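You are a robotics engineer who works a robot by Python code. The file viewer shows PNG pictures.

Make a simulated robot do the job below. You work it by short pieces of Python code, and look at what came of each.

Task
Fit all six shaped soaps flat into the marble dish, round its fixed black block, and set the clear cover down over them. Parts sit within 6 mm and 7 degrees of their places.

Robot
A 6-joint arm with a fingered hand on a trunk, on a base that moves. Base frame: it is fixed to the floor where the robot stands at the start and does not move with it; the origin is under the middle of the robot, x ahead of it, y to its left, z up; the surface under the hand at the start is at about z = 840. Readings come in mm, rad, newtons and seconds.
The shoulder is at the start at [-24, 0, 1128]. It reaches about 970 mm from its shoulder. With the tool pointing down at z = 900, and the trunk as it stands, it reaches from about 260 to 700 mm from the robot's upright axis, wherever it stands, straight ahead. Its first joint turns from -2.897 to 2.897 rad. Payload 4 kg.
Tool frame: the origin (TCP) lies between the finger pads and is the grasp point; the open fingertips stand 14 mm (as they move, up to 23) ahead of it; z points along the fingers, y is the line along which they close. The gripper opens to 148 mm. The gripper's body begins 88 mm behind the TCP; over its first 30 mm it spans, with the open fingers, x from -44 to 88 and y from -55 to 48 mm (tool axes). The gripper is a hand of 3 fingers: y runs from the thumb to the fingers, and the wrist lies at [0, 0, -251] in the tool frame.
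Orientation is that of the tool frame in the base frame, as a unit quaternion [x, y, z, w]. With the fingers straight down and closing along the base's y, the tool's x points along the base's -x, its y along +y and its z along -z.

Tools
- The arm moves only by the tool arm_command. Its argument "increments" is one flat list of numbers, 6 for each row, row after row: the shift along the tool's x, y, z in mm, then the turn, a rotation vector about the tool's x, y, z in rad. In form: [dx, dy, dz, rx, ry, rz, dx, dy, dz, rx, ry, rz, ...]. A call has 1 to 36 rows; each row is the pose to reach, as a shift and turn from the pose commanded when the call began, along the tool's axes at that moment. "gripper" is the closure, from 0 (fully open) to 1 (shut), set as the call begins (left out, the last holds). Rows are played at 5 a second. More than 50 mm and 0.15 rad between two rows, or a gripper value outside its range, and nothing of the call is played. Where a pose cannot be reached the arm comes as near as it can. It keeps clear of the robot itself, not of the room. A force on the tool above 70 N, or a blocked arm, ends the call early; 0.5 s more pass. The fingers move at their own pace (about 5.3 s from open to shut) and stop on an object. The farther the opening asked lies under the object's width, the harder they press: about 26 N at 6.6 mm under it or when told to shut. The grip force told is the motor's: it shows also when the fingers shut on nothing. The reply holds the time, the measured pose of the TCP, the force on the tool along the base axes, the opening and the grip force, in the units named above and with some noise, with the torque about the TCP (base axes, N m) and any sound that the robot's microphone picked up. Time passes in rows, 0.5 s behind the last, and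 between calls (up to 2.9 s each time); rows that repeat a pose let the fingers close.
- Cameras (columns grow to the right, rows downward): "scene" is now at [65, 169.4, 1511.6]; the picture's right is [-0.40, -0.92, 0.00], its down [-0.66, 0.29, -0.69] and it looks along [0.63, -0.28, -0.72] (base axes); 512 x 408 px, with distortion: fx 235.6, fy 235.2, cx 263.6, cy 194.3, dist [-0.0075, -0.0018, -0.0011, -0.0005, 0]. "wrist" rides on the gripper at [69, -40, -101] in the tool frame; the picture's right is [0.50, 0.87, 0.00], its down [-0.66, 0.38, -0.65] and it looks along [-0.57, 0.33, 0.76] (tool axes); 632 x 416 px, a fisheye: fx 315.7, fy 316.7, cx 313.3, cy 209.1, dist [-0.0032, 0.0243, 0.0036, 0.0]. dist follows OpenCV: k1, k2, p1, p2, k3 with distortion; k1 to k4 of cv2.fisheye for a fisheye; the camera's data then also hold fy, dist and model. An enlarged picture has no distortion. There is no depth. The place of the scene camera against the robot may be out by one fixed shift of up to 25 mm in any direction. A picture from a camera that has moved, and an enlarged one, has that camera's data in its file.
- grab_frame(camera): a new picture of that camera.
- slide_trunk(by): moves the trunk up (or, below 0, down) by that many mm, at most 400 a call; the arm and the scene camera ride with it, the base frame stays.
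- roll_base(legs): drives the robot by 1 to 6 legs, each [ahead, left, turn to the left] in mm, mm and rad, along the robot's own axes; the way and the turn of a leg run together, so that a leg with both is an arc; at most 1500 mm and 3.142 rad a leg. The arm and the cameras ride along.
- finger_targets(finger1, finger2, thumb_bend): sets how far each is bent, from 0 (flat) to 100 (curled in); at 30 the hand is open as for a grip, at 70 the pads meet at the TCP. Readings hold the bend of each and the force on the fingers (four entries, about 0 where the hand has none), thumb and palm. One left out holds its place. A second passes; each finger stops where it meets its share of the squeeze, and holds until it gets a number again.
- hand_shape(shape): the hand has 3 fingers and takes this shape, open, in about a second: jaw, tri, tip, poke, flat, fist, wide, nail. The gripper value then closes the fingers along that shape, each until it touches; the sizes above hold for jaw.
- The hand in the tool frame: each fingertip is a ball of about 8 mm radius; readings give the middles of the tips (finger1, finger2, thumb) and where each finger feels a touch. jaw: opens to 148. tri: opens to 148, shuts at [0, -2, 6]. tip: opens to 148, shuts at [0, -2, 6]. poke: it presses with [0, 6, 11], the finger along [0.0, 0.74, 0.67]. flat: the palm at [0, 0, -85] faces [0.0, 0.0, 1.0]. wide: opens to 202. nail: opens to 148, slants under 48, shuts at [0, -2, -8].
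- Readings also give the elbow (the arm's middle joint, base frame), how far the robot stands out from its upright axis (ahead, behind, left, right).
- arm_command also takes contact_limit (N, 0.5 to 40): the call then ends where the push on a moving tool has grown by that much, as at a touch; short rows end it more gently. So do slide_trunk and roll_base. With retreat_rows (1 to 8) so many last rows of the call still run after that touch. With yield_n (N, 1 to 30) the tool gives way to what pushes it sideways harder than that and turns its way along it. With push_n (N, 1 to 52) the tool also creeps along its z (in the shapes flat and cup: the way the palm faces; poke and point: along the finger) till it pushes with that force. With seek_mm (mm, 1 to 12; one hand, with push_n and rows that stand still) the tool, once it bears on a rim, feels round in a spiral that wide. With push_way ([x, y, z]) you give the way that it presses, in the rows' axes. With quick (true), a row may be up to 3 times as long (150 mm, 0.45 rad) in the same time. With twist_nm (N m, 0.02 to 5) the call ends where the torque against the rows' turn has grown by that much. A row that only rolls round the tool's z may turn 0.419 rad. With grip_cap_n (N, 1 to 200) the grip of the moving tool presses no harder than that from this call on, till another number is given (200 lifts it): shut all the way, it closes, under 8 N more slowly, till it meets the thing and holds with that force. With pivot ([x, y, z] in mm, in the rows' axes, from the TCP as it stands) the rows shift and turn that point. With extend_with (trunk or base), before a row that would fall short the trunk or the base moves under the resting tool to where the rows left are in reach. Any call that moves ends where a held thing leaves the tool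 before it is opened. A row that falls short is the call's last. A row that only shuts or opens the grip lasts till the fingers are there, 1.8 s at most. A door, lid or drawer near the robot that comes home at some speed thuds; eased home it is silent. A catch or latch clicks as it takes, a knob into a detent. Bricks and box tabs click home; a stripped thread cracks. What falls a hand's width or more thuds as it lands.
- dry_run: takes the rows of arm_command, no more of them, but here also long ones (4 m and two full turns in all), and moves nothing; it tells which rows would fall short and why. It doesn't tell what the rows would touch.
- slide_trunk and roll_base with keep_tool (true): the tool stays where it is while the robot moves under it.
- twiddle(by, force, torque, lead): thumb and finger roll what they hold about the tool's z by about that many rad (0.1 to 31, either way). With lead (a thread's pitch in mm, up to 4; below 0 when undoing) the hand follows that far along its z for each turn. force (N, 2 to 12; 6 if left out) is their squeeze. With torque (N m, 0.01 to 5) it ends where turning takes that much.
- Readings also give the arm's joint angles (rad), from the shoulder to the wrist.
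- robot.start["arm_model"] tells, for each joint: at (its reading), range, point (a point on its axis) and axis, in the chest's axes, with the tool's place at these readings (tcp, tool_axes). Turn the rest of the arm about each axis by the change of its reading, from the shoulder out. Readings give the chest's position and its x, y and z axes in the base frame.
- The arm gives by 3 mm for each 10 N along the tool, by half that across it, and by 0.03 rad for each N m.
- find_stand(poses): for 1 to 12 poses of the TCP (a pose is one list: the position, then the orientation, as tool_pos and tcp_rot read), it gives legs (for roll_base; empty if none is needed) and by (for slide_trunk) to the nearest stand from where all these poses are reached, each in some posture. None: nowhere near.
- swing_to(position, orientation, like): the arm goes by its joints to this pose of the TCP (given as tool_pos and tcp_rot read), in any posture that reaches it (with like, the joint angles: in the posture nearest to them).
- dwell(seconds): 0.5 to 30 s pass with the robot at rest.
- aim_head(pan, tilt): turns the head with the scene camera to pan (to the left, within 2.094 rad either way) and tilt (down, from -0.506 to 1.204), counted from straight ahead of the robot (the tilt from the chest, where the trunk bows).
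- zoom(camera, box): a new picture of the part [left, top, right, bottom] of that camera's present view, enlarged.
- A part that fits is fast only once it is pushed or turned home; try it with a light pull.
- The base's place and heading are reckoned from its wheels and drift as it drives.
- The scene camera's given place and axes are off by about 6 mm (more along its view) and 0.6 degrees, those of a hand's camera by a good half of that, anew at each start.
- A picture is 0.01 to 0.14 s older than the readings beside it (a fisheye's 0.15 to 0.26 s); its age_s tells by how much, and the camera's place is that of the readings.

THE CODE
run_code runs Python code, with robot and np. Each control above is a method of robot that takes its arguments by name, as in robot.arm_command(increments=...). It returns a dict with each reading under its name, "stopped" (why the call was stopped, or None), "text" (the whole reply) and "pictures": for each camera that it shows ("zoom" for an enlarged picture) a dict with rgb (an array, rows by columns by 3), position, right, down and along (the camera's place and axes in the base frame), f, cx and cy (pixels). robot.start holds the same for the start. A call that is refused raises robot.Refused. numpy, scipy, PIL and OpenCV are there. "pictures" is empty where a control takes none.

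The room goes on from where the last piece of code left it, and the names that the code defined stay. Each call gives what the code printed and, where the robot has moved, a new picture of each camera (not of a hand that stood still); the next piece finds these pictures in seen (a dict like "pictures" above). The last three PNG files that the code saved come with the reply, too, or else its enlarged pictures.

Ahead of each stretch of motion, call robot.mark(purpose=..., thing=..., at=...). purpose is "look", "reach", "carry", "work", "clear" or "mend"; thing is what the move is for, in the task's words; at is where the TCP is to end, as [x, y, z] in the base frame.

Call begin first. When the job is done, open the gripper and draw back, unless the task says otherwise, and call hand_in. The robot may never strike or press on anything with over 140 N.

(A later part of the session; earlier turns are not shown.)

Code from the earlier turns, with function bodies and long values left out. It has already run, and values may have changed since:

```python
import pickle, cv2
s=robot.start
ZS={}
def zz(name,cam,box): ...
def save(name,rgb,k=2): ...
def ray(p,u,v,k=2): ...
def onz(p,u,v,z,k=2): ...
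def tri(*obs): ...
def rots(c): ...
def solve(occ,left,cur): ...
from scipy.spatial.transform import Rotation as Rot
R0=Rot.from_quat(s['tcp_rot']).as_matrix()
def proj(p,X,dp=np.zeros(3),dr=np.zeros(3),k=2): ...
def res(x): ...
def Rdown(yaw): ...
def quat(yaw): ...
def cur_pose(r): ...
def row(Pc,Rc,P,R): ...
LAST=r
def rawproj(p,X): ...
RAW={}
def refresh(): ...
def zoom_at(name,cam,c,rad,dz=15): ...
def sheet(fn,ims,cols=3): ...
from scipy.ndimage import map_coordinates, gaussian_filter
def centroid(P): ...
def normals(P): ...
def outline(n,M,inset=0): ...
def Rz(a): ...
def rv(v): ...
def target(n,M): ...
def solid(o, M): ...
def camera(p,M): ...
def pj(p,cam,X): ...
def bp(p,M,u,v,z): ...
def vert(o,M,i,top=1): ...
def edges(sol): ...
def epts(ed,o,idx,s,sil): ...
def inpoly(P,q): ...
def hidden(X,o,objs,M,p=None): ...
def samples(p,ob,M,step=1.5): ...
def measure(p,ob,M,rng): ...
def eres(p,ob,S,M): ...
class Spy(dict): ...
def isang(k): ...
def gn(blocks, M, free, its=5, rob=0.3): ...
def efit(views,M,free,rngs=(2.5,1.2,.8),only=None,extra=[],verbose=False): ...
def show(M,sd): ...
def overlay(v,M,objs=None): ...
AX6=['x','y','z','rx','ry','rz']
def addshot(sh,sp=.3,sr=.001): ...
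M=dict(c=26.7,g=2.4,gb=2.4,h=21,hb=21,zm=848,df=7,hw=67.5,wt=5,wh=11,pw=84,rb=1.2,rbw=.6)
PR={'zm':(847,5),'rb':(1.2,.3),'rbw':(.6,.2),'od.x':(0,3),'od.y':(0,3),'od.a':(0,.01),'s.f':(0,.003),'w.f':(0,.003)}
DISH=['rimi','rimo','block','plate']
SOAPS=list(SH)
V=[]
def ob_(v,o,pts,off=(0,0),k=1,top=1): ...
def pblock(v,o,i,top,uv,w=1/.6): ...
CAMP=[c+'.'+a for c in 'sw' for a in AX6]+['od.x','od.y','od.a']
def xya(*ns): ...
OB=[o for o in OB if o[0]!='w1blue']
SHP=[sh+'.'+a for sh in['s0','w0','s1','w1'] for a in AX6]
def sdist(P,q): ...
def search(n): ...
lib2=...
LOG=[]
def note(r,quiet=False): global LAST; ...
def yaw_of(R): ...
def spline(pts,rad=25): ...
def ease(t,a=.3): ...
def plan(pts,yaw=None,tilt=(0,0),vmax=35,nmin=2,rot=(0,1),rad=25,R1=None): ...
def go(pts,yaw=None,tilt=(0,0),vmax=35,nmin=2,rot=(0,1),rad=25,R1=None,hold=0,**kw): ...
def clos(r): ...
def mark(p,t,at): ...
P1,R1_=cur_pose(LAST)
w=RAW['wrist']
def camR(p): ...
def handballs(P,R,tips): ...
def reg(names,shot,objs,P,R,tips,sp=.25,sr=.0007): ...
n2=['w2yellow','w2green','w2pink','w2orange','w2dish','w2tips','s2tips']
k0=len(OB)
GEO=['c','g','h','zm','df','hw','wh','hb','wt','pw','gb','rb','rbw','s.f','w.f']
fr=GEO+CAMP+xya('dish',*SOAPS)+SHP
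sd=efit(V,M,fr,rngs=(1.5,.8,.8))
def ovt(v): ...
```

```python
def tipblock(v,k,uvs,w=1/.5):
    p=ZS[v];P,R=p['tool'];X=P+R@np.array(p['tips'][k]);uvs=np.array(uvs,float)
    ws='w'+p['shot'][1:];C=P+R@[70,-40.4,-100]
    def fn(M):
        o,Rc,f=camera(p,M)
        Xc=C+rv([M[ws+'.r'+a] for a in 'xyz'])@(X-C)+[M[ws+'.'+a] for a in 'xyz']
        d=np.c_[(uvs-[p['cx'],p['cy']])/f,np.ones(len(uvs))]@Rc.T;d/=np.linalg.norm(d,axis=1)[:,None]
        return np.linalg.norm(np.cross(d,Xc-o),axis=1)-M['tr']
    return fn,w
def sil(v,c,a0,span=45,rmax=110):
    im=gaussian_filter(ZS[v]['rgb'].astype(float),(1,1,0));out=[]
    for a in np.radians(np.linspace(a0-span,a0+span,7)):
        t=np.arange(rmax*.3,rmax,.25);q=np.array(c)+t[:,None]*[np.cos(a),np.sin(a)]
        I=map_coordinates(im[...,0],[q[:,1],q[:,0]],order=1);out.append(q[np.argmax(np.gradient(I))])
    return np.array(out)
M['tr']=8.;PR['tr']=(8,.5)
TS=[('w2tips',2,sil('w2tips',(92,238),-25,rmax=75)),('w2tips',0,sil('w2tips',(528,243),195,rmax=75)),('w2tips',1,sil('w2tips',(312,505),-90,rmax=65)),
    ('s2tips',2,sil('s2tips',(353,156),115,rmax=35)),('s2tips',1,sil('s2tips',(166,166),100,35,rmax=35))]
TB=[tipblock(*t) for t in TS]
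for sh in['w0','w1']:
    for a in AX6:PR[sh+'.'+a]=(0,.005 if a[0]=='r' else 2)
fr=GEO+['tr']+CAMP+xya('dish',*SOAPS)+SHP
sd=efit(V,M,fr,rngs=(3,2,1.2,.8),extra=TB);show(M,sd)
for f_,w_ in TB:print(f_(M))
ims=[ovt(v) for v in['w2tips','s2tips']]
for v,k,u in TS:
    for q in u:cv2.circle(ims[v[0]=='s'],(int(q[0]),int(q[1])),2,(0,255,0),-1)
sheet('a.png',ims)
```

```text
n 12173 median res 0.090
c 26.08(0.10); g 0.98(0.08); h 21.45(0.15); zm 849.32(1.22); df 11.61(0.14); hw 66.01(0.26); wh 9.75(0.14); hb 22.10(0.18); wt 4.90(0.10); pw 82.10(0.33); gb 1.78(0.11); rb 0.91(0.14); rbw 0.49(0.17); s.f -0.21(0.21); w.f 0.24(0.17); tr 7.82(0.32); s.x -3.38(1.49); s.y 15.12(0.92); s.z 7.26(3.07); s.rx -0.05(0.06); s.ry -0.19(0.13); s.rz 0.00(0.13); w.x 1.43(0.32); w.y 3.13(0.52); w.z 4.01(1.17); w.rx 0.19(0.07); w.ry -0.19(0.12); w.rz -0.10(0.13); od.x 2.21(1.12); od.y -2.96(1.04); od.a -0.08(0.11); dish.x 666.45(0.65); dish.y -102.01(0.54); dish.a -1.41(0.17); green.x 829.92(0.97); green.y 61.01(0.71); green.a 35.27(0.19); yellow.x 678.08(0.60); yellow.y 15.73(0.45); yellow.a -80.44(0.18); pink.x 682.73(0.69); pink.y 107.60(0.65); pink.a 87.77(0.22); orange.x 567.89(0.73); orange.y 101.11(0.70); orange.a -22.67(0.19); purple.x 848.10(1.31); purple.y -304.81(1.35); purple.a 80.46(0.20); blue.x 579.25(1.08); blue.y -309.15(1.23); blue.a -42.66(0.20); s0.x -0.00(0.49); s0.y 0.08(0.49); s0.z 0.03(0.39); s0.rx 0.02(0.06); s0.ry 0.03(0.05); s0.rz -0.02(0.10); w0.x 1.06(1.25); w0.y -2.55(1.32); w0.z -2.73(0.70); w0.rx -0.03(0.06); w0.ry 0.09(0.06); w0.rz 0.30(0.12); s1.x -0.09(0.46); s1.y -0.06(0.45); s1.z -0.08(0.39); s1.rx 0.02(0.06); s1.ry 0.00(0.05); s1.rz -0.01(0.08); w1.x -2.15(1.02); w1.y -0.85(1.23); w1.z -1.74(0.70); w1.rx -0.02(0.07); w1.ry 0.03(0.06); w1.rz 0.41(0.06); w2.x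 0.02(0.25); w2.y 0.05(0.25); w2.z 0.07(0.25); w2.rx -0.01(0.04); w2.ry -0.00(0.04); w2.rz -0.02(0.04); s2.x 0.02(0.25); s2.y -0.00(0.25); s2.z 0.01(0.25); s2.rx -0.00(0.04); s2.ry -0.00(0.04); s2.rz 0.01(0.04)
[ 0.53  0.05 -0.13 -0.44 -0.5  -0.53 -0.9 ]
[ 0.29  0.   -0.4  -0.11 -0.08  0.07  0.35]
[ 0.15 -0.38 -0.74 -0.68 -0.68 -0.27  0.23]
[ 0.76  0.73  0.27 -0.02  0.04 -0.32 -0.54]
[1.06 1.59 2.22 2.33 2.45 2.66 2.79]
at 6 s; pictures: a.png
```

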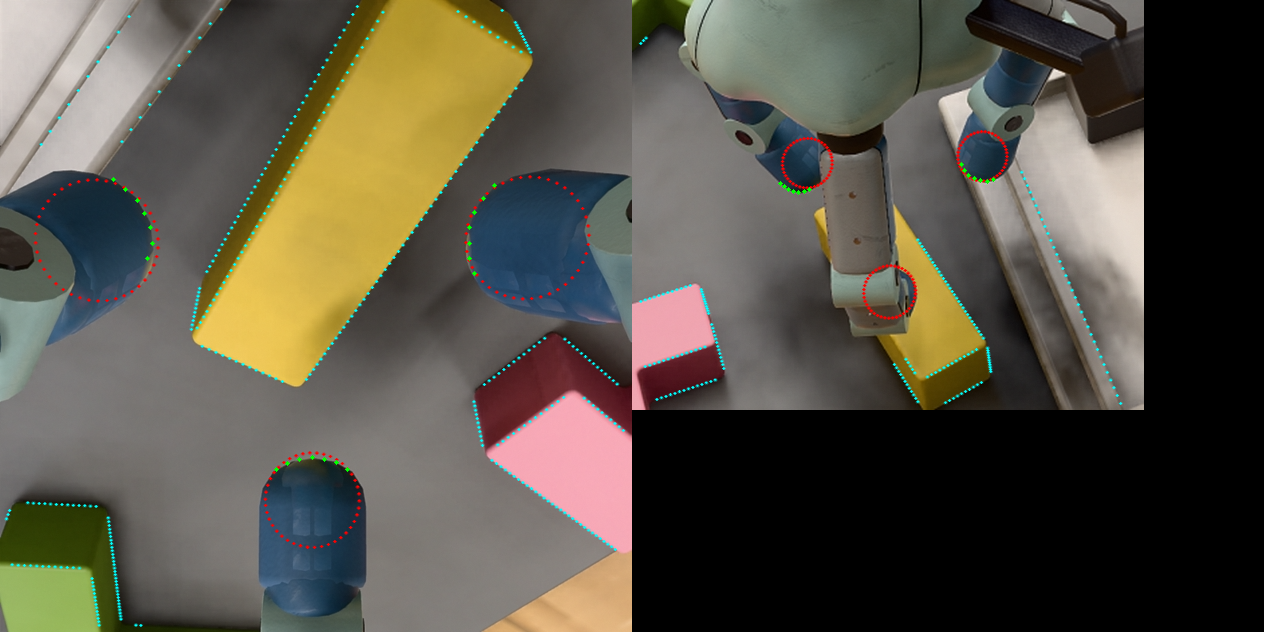

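```python
a=M['yellow.a'];c=np.array([M['yellow.x'],M['yellow.y'],0])-Rz(a)@[6.85,0,0]
T=np.r_[c[:2],871.8]
mark('reach','yellow soap',T)
r=go([T+[0,0,20],T],a+np.pi/2,nmin=7,rad=10,contact_limit=5)
if not r['stopped']:
    r=note(robot.arm_command(increments=[0]*6,gripper=1,grip_cap_n=8));print(r['text'])
```

```text
pos [676.5  21.4 872. ] yaw 9.40 tilt [-0.1  -0.12] F [0.7, 0.9, -0.1] stop None w 51.2 grip 0.1 bend [56.0, 56.0, 56.0] ff [0.0, 0.1, 0.0, 0.1, 0.0, 0.0] tips [[28.9, 16.3, 5.7], [-29.0, 16.3, 5.4], [-0.4, -33.1, 6.1]] q [-0.236, 0.586, 0.0, 1.827, -0.052, 0.606, -1.463] chest [160.8, -92.2, 1132.5]
{"joints allow a turn about the tool's z of": [4.363, -1.571]}
pos [676.6  21.3 872.3] yaw 9.40 tilt [-0.1  -0.12] F [-1.0, -0.1, -0.1] stop None w 30.2 grip 8.3 bend [67.0, 67.0, 60.0] ff [4.6, 4.2, 0.0, 0.0, 8.8, 0.0] tips [[12.0, 11.1, 3.5], [-12.2, 10.8, 3.5], [0.4, -26.3, 6.9]] q [-0.236, 0.586, 0.0, 1.827, -0.052, 0.606, -1.463] chest [160.7, -92.2, 1132.5]
{'mean force': [0.14, 0.01, -0.04], 'touch': [[12.0, 5.4, 3.7], [-12.6, 5.9, 4.1], [0.2, -19.7, 6.0]], "joints allow a turn about the tool's z of": [4.363, -1.571]}
time_s: 9.9
tool_pos: [676.6, 21.3, 872.3]
tcp_rot: [-0.082, 0.997, -0.001, -0.001]
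ft_force: [-1.0, -0.1, -0.1]
mean force: [0.14, 0.01, -0.04]
moment: [-0.01, 0.01, 0.02]
gripper_width: 30.2
finger_force: 8.3
shape: jaw
bend: [67.0, 67.0, 60.0]
finger forces: [4.6, 4.2, 0.0, 0.0, 8.8, 0.0]
fingertips: [[12.0, 11.1, 3.5], [-12.2, 10.8, 3.5], [0.4, -26.3, 6.9]]
touch: [[12.0, 5.4, 3.7], [-12.6, 5.9, 4.1], [0.2, -19.7, 6.0]]
joint angles: [-0.236, 0.586, 0.0, 1.827, -0.052, 0.606, -1.463]
elbow: [460.3, -36.5, 1388.7]
joints allow a turn about the tool's z of: [4.363, -1.571]
trunk travel left (down, up): [-278.0, 39.0]
robot x, y, heading: [215.8, -90.7, -0.003]
stands out: [519.0, 276.0, 358.0, 260.0]
chest position: [160.7, -92.2, 1132.5]
chest axes: [[0.9916, -0.0033, -0.1293], [0.0033, 1.0, 0.0], [0.1293, -0.0004, 0.9916]]
head pan, tilt: [-0.412, 0.81]
at 10 s; pictures: scene, wrist
```

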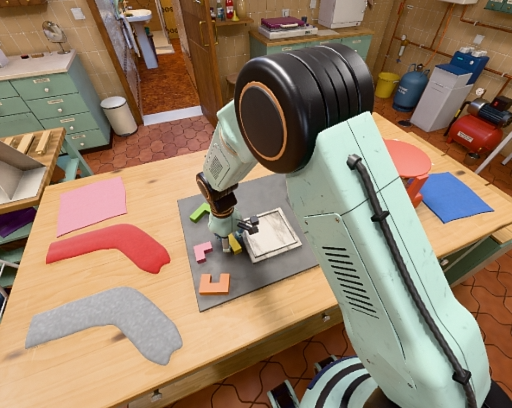

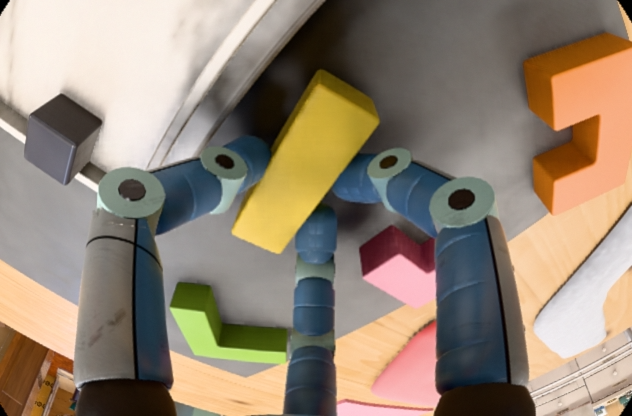

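```python
MOUNT=np.array([[0.5,-0.655,-0.5665],[0.866,0.378,0.3273],[0,-0.6543,0.7563]]);u,_,vt=np.linalg.svd(MOUNT);MOUNT=u@vt
NS=[2]
def shot(objs,wr=(),sc=()):
    refresh();NS[0]+=1;k=str(NS[0]);P,R=cur_pose(LAST);names=[]
    print('shot',k,'cam in tool',R.T@(RAW['wrist']['position']-P))
    R=camR(RAW['wrist'])@MOUNT.T
    for cam,lst in(('wrist',wr),('scene',sc)):
        for i,(c,rad) in enumerate(lst):
            n=cam[0]+k+'_%d'%i;zoom_at(n,cam,c,rad,12);names.append(n)
    reg(names,k,objs,P,R,LAST['fingertips'],.7,.002)
    return names
def ctr(o): P,h,R,t,_=solid(o,M);return t+R@[0,0,h/2]
def shp(names): return sorted({ZS[v]['shot']+'.'+a for v in names for a in AX6})
def setpose(o,t,R):
    M[o+'.x'],M[o+'.y']=t[:2];a=np.arctan2(R[1,0]-R[0,1],R[0,0]+R[1,1]);M[o+'.a']=a
    w=Rot.from_matrix(R@Rz(-a)).as_rotvec();M[o+'.rx'],M[o+'.ry']=w[:2];M[o+'.z']=t[2]-M['zm']-(M['df'] if '@d' in o else 0)
def getpose(o): P,h,R,t,_=solid(o,M);return t,R
def six(o):return [o+'.'+a for a in('x','y','z','a','rx','ry')]
def toolpose(v):
    p=ZS[v];P,R=p['tool'];ws='w'+p['shot'][1:];C=P+R@[70,-40.4,-100];Q=rv([M[ws+'.r'+a] for a in 'xyz'])
    return C+Q@(P-C)+[M[ws+'.'+a] for a in 'xyz'],Q@R
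setpose('yellow@g',*getpose('yellow'))
rest=[n for n in SOAPS if n!='yellow']
nm=shot(DISH+rest+['yellow@g'],[(ctr('yellow'),45),(ctr('block')+[-10,0,0],40),(ctr('orange'),48),(ctr('green'),62),(ctr('pink'),42)],[(ctr('yellow'),60),(ctr('rimo'),110)])
sd=efit(nm,M,shp(nm),rngs=(3,2,1,.7),only=DISH+rest);show(M,sd)
sd=efit(nm,M,six('yellow@g'),rngs=(3,2,1,.7),only=['yellow@g']);show(M,sd)
sheet('a.png',[ovt(v) for v in nm[:3]+nm[5:]])
```

```text
shot 3 cam in tool [  69.19  -39.64 -100.58]
n 1294 median res 0.064
s3.rx 0.03(0.05); s3.ry 0.00(0.04); s3.rz -0.02(0.04); s3.x 0.07(0.48); s3.y -0.16(0.59); s3.z -0.28(0.50); w3.rx -0.11(0.05); w3.ry -0.02(0.03); w3.rz 0.30(0.04); w3.x 0.42(0.15); w3.y 0.24(0.18); w3.z -3.91(0.11)
n 278 median res 0.115
yellow@g.x 677.78(0.17); yellow@g.y 16.17(0.18); yellow@g.z 0.49(0.22); yellow@g.a -80.30(0.17); yellow@g.rx 3.62(0.66); yellow@g.ry 0.44(0.30)
at 10 s; pictures: a.png
```

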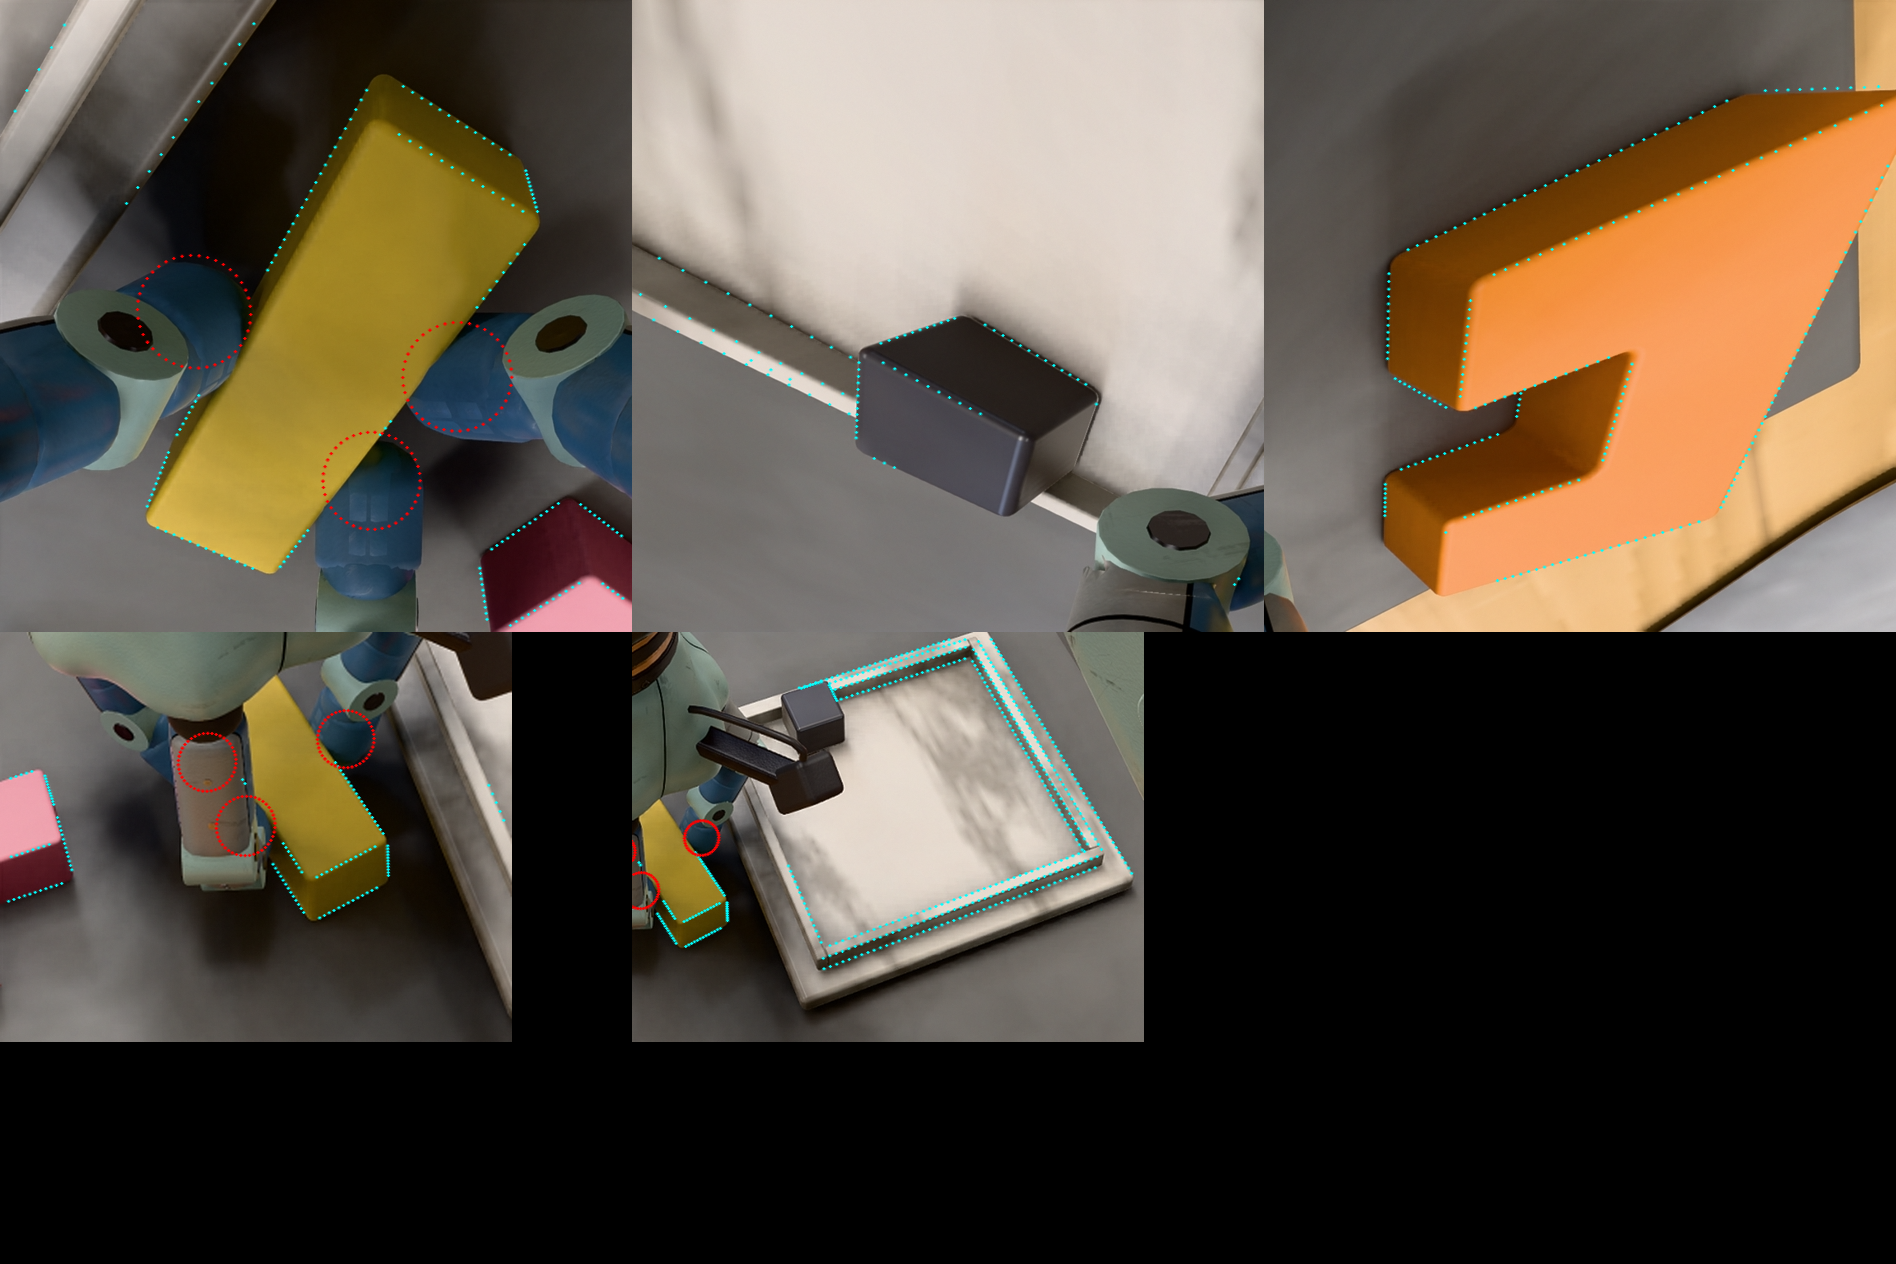

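```python
CO=np.array([70.5,-40.6,-99.8])
def toolpose(v):
    p=ZS[v];ws='w'+p['shot'][1:];Q=rv([M[ws+'.r'+a] for a in 'xyz']);R=Q@p['tool'][1]
    return p['position']+[M[ws+'.'+a] for a in 'xyz']-R@CO,R
exec(lib2[lib2.index('def plan'):lib2.index('def go')].replace('Pc,Rc=cur_pose(LAST)','Pc,Rc=EST'))
def go(pts,yaw=None,tilt=(0,0),vmax=35,nmin=2,rot=(0,1),rad=25,R1=None,hold=0,**kw):
    global EST
    inc=plan(pts,yaw,tilt,vmax,nmin,rot,rad,R1);inc+=inc[-6:]*hold
    Pa,Ra=cur_pose(LAST);r=note(robot.arm_command(increments=inc,**kw));Pb,Rb=cur_pose(r)
    if r['stopped']:EST=(EST[0]+Pb-Pa,Rb@Ra.T@EST[1])
    else:EST=(EST[0]+EST[1]@inc[-6:-3],EST[1]@rv(inc[-3:]))
    return r
def inhand(v,o):
    P,R=toolpose(v);t,Ro=getpose(o);return R.T@(t-P),R.T@Ro
def tool_for(t,Ro,H):
    R=Ro@H[1].T;return t-R@H[0],R
def goal(n,off=(0,0,0),extra=0):
    t,R=target(n,M);return t+R@np.array(off,float),R@Rz(extra)
EST=toolpose(nm[0]);H=inhand(nm[0],'yellow@g');print(EST[0],H[0])
T,RT=tool_for(*goal('yellow',(3,-3,22),np.pi),H);print(T,np.degrees(yaw_of(RT)))
mark('carry','yellow soap',T)
r=go([EST[0]+[0,0,52],T+[0,0,18],T],R1=RT,rot=(.22,1),rad=20,vmax=25)
```

```text
[677.89  22.97 869.14] [ 1.2  -6.65 19.35]
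[625.73 -79.23 901.79] -91.43676293145347
pos [624.  -79.1 905.5] yaw -91.76 tilt [-3.39  0.86] F [0.3, 1.3, -0.7] stop None w 30.3 grip 7.3 bend [67.0, 67.0, 61.0] ff [4.5, 4.2, 0.1, 0.0, 8.6, 0.0] tips [[11.7, 11.3, 3.5], [-12.2, 10.8, 3.5], [0.4, -26.3, 6.9]] q [-0.024, 0.429, 0.0, 2.011, 0.019, 0.632, 0.037] chest [160.8, -92.2, 1132.5]
{'touch': [[12.1, 4.4, 4.1], [-12.4, 5.1, 4.1], [0.1, -19.9, 5.9]], "joints allow a turn about the tool's z of": [2.967, -2.967]}
at 14 s; pictures: scene, wrist
```

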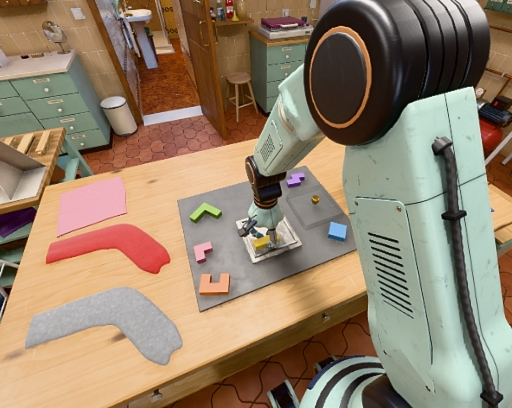

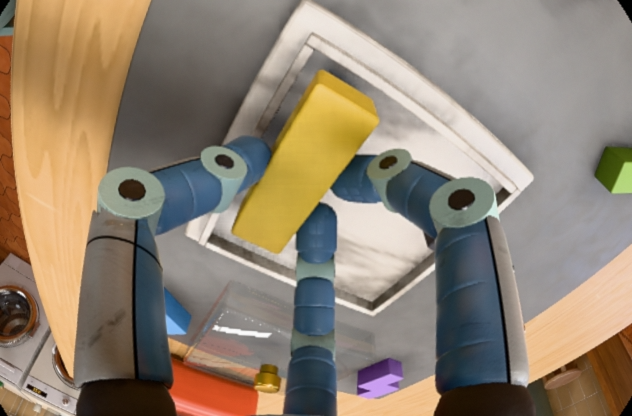

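```python
def shot(objs,wr=(),sc=()):
    refresh();NS[0]+=1;k=str(NS[0]);P,R=cur_pose(LAST);names=[]
    print('shot',k,'cam in tool',R.T@(RAW['wrist']['position']-P))
    R=camR(RAW['wrist'])@MOUNT.T
    for cam,lst in(('wrist',wr),('scene',sc)):
        for i,(c,rad) in enumerate(lst):
            n=cam[0]+k+'_%d'%i;zoom_at(n,cam,c,rad,12);names.append(n)
    reg(names,k,objs,EST[0],R,LAST['fingertips'],.7,.002)
    d=EST[0]+R@CO-RAW['wrist']['position']
    for a,x in zip('xyz',d):M['w'+k+'.'+a]=x;PR['w'+k+'.'+a]=(0,3);PR['w'+k+'.r'+a]=(0,.005)
    return names
def held(n,H):
    o=n+'@h%d'%(NS[0]+1);setpose(o,EST[0]+EST[1]@H[0],EST[1]@H[1]);return o
def rel(o,extra=0):
    n=o.split('@')[0];t,R=getpose(o);tg,Rg=target(n,M);d=Rg.T@(t-tg);w=np.degrees(Rot.from_matrix(Rg.T@R@Rz(-extra)).as_rotvec());print(o,'offset',d,'rot',w);return d,w
o=held('yellow',H)
nm=shot(DISH+rest+[o],[(ctr(o),45),(ctr('rimo'),100),(ctr('purple'),50),(ctr('green'),60)],[(ctr(o),55),(ctr('rimo'),110)])
print([M[k] for k in shp(nm)][-3:])
sd=efit(nm,M,shp(nm),rngs=(4,3,2,1,.7),only=DISH+rest);show(M,sd)
Pt,Rt=toolpose(nm[0]);print(Pt-EST[0]);setpose(o,Pt+Rt@H[0],Rt@H[1]);rel(o,np.pi)
sd=efit(nm,M,six(o),rngs=(2,1,.7),only=[o]);show(M,sd);rel(o,np.pi)
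sheet('a.png',[ovt(v) for v in nm])
```

```text
shot 4 cam in tool [ 69.92 -39.57 -99.41]
[np.float64(0.99000691897254), np.float64(0.7143606179912609), np.float64(-3.3302582354552897)]
n 1019 median res 0.122
s4.rx 0.03(0.05); s4.ry 0.00(0.05); s4.rz -0.03(0.06); s4.x 0.24(0.61); s4.y -0.24(0.60); s4.z -0.44(0.61); w4.rx 0.06(0.04); w4.ry -0.12(0.04); w4.rz 1.58(0.03); w4.x 0.14(0.16); w4.y 0.86(0.14); w4.z -2.37(0.15)
[1.29 1.18 0.95]
yellow@h4 offset [ 4.34 -1.84 22.92] rot [ 0.37 -0.31  1.24]
n 410 median res 0.123
yellow@h4.x 619.21(0.16); yellow@h4.y -76.47(0.24); yellow@h4.z 34.50(0.36); yellow@h4.a 179.79(0.21); yellow@h4.rx -0.21(0.43); yellow@h4.ry -0.76(0.60)
yellow@h4 offset [ 4.31 -1.7  22.89] rot [-0.2  -0.76  1.2 ]
at 14 s; pictures: a.png
```

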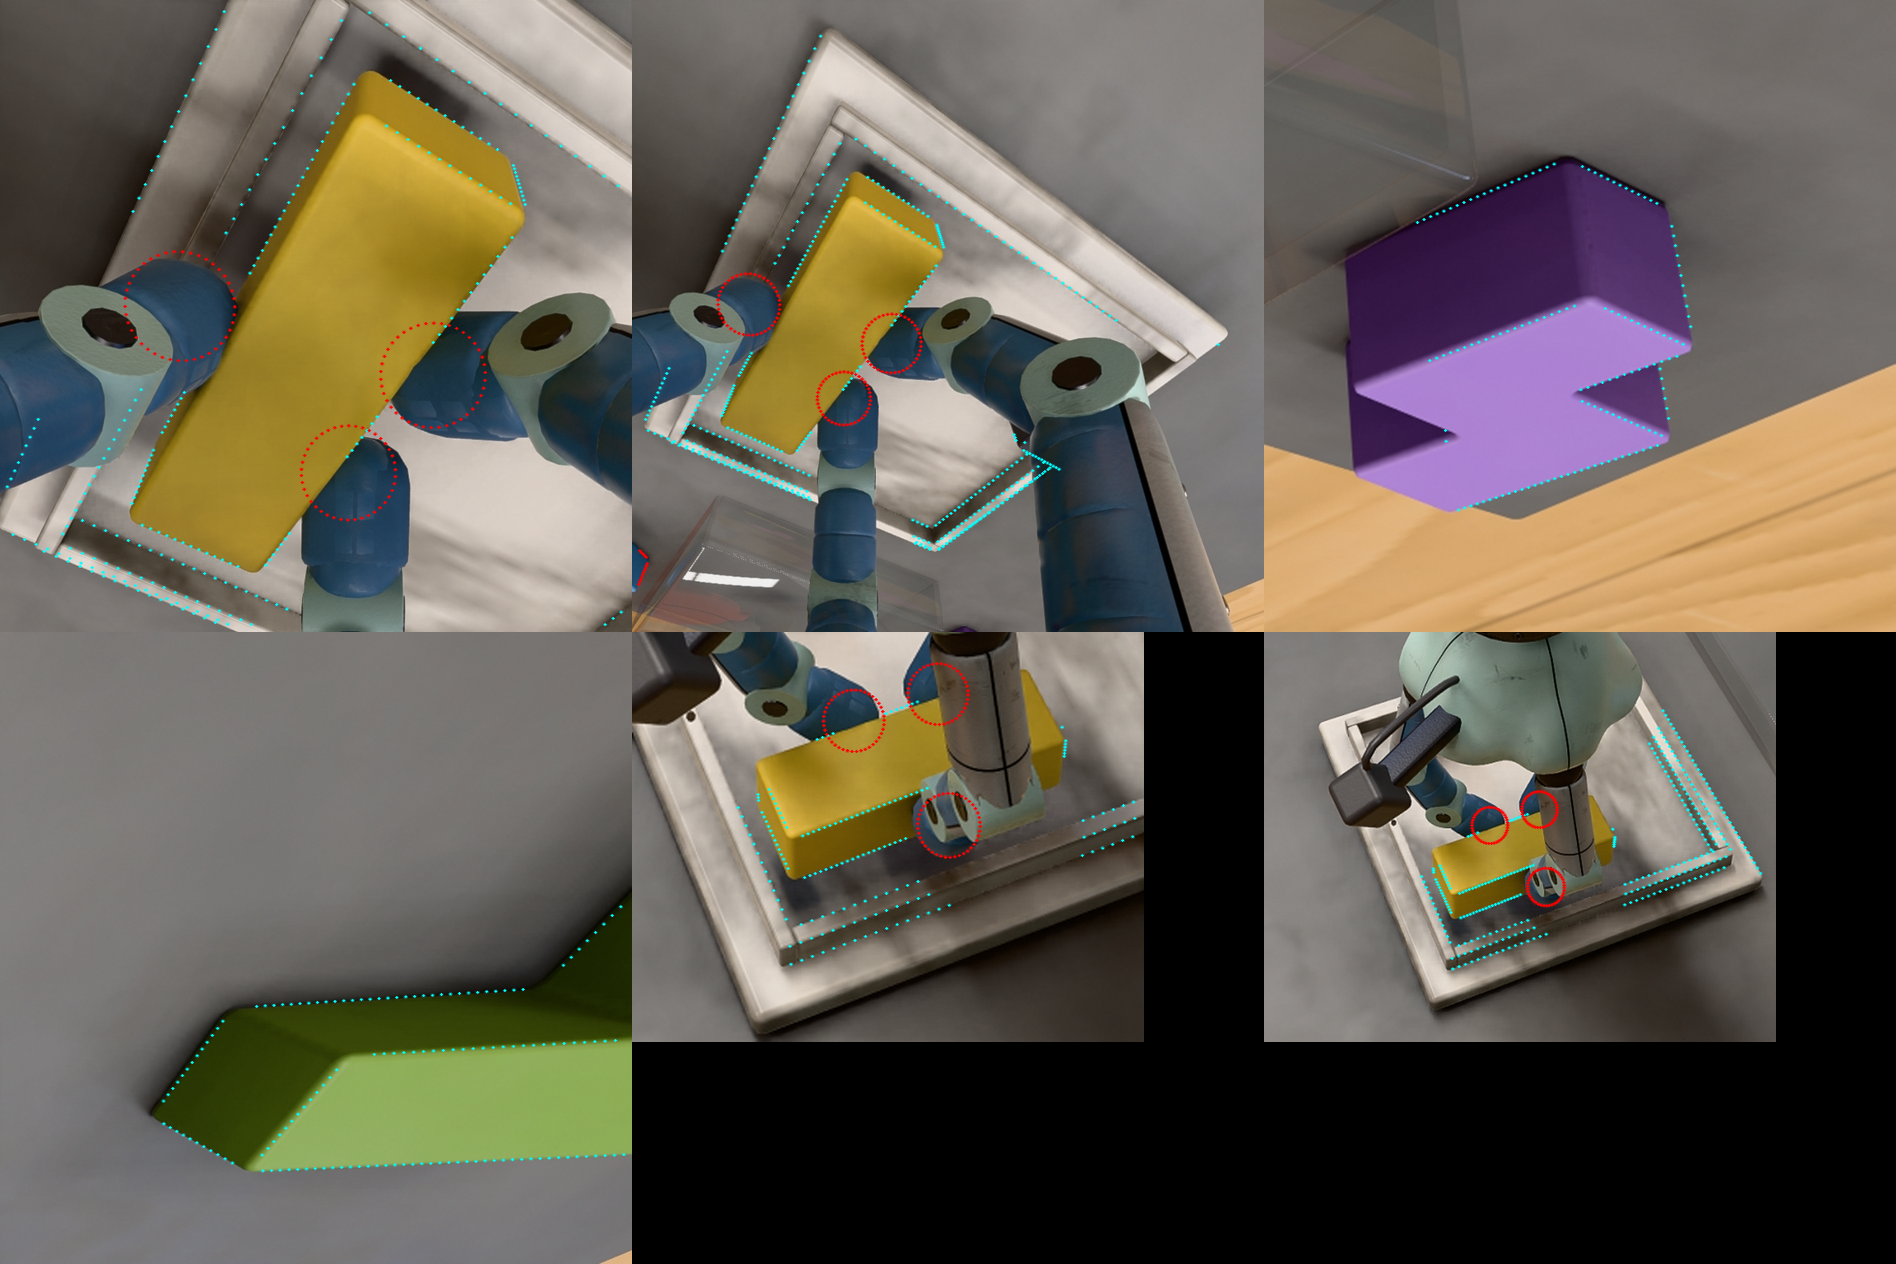

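```python
def ovt(v):
    im=overlay(v,M);p=ZS[v];cam=camera(p,M);P,R=toolpose('w'+p['shot'][1:]+'_0')
    for t in p['tips']:
        X=P+R@t;d=X-cam[0];d/=np.linalg.norm(d);e1=np.cross(d,[0,0,1.]);e1/=np.linalg.norm(e1);e2=np.cross(d,e1)
        for u in np.clip(pj(p,cam,[X+8*(e1*np.cos(a)+e2*np.sin(a)) for a in np.arange(0,6.28,.15)]),-2000,2000):cv2.circle(im,(int(u[0]*16),int(u[1]*16)),16,(255,0,0),-1,cv2.LINE_AA,4)
    return im
TR=[]
def look(static,n=None,wr=None,sc=None,extra=0,rngs=(3,2,1,.7),inh=(.5,.008)):
    global EST,H,nm,o
    objs=list(static)
    if n:o=held(n,H);objs.append(o)
    wr=([(ctr(o),50)] if n else [])+[(ctr(x),100 if x=='rimo' else 55) if isinstance(x,str) else x for x in wr]
    sc=([(ctr(o),55)] if n else [])+[(ctr(x),110 if x=='rimo' else 60) if isinstance(x,str) else x for x in sc]
    nm=shot(objs,wr,sc)
    sd=efit(nm,M,shp(nm),rngs=rngs,only=static);show(M,{k:v for k,v in sd.items() if k[0]=='w'})
    Pt,Rt=toolpose(nm[0]);print('true-expected',Pt-EST[0],np.degrees(Rot.from_matrix(Rt@EST[1].T).as_rotvec()));EST=(Pt,Rt)
    TR.append((len(LOG)-1,nm[0]))
    if n:
        setpose(o,Pt+Rt@H[0],Rt@H[1]);rel(o,extra)
        for k in six(o):PR[k]=(M[k],inh[1] if isang(k) else inh[0])
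        efit(nm,M,six(o),rngs=(2,1,.7) if inh[0]<1 else (4,3,2,1,.7),only=[o]);rel(o,extra);H=inhand(nm[0],o)
    sheet('a.png',[ovt(v) for v in nm])
EST=toolpose(nm[0]);H=inhand(nm[0],o)
T,RT=tool_for(*goal('yellow',(1,-1,7.5),np.pi),H)
mark('carry','yellow soap',T)
r=go([T+[.5,-.3,6],T],R1=RT,nmin=4,rad=4,rot=(0,.7),contact_limit=3)
look(DISH+rest,'yellow',['rimo','purple'],['rimo'],np.pi)
```

```text
pos [622.3 -78.9 890.2] yaw -92.80 tilt [-4.1   1.15] F [1.0, -0.4, -0.4] stop None w 30.3 grip 8.6 bend [67.0, 67.0, 61.0] ff [4.4, 4.1, 0.1, 0.0, 8.5, 0.0] tips [[11.7, 11.3, 3.5], [-12.2, 10.8, 3.5], [0.4, -26.3, 6.9]] q [-0.023, 0.463, 0.0, 2.014, 0.031, 0.607, 0.044] chest [160.8, -92.2, 1132.5]
{'touch': [[12.0, 4.7, 4.5], [-12.1, 4.4, 4.8], [0.6, -20.2, 6.4]], "joints allow a turn about the tool's z of": [2.967, -2.967]}
shot 5 cam in tool [  68.85  -42.37 -100.06]
n 961 median res 0.124
w5.rx -0.02(0.07); w5.ry 0.02(0.05); w5.rz 0.42(0.03); w5.x 3.48(0.15); w5.y 2.25(0.17); w5.z -2.24(0.22)
true-expected [ 0.47 -0.55  1.1 ] [ 0.04 -0.03 -1.05]
yellow@h5 offset [ 1.53 -1.38  8.59] rot [ 0.04 -0.03 -1.05]
n 404 median res 0.205
yellow@h5 offset [ 1.58 -1.21  8.64] rot [ 0.05 -0.16 -1.01]
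at 15 s; pictures: scene, wrist, a.png
```

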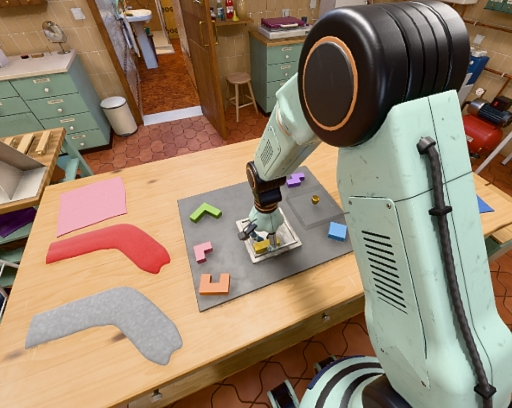

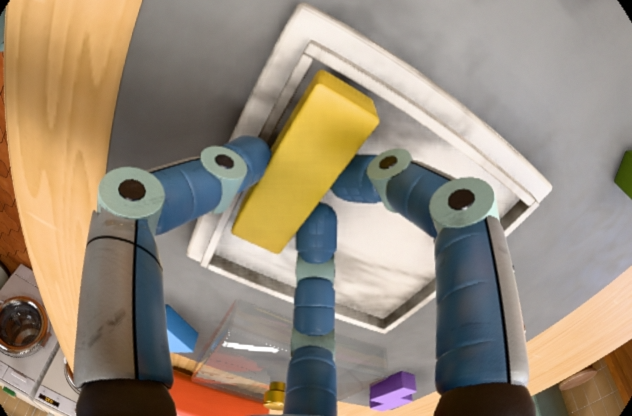

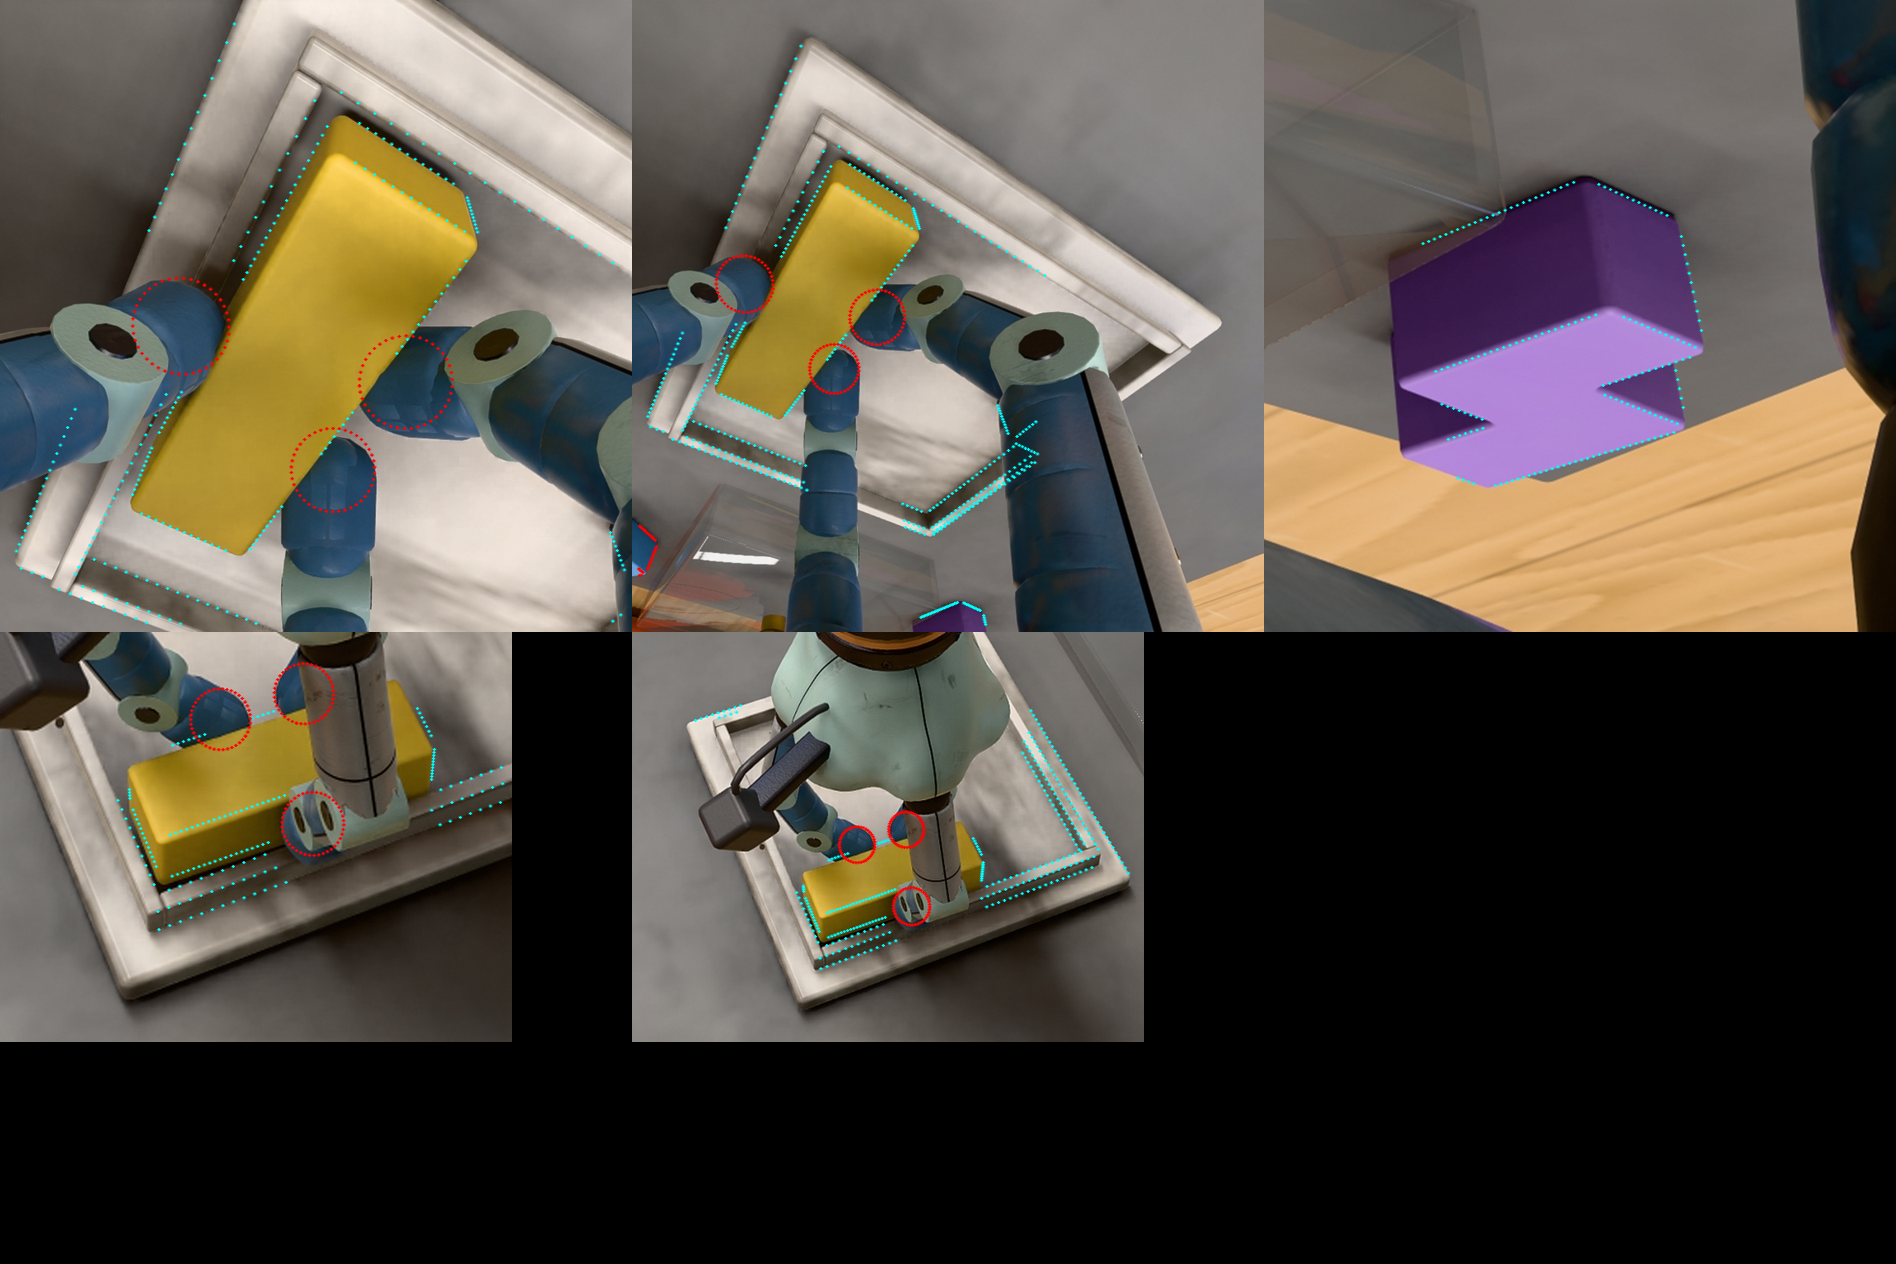

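```python
T,RT=tool_for(*goal('yellow',(-1.2,1.2,2),np.pi-.004),H)
mark('carry','yellow soap',T)
r=go([T+[0,0,5.3],T],R1=RT,nmin=8,rad=1.5,rot=(0,.6),contact_limit=3);print(r['text'][:400])
look(DISH+rest,'yellow',['rimo','purple'],['rimo'],np.pi,inh=(1,.03))
print(EST[0],EST[0]+EST[1]@LAST['fingertips'][2],M['zm']+M['df']+M['wh'])
```

```text
pos [619.8 -76.6 886. ] yaw -92.00 tilt [-4.36  0.89] F [0.6, -0.9, -0.7] stop stopped in row 7: the force on the tool changed by as much as was asked; the commanded pose now lies on the row's line, as far along as the tool got w 30.4 grip 8.2 bend [67.0, 67.0, 61.0] ff [4.3, 4.3, 0.0, 0.0, 7.8, 0.0] tips [[11.7, 11.3, 3.5], [-12.0, 10.7, 3.0], [0.4, -26.3, 6.9]] q [-0.03, 0.468, 0.0, 2.018, 0.023, 0.602, 0.042] chest [160.9, -92.3, 1132.5]
{'touch': [[12.3, 4.6, 3.7], [-12.1, 4.5, 4.0], [-0.5, -20.0, 5.5]], "joints allow a turn about the tool's z of": [2.967, -2.967], 'stopped in row 7': "the force on the tool changed by as much as was asked; the commanded pose now lies on the row's line, as far along as the tool got"}
time_s: 17.3
tool_pos: [619.8, -76.6, 886.0]
tcp_rot: [0.719, 0.694, -0.022, -0.032]
ft_force: [0.6, -0.9, -0.7]
moment: [0.01, -0.04, 0.01]
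gripper_width: 30.4
finger_force: 8.2
shape: jaw
bend: [67.0, 67.0, 61.0]
finger forces: [4.3, 4.3, 0.0, 0.0, 7.8, 0.0]
fingertips: [[11.7, 11.3, 3.5], [-12.0, 10.7, 3.0], [0.4, -26.3, 6.9]]
touch: [[12.3, 4.6, 3.7], [-12.1, 4.5, 4.0], [-0.5, -20.0, 5.5]]
joi
shot 6 cam in tool [  69.01  -40.32 -101.24]
n 818 median res 0.123
w6.rx 0.03(0.08); w6.ry 0.02(0.06); w6.rz 0.43(0.03); w6.x 0.73(0.17); w6.y 2.16(0.18); w6.z -4.91(0.24)
true-expected [-0.34  0.15 -1.68] [ 0.06 -0.06  0.12]
yellow@h6 offset [-1.41  0.99  2.78] rot [-0.1   0.02 -0.07]
n 260 median res 0.113
yellow@h6 offset [-1.11  1.03  3.1 ] rot [-0.03 -0.13  0.22]
[621.58 -75.61 882.46] [594.85 -74.43 877.58] 870.6873760790226
at 17 s; pictures: scene, wrist, a.png
```

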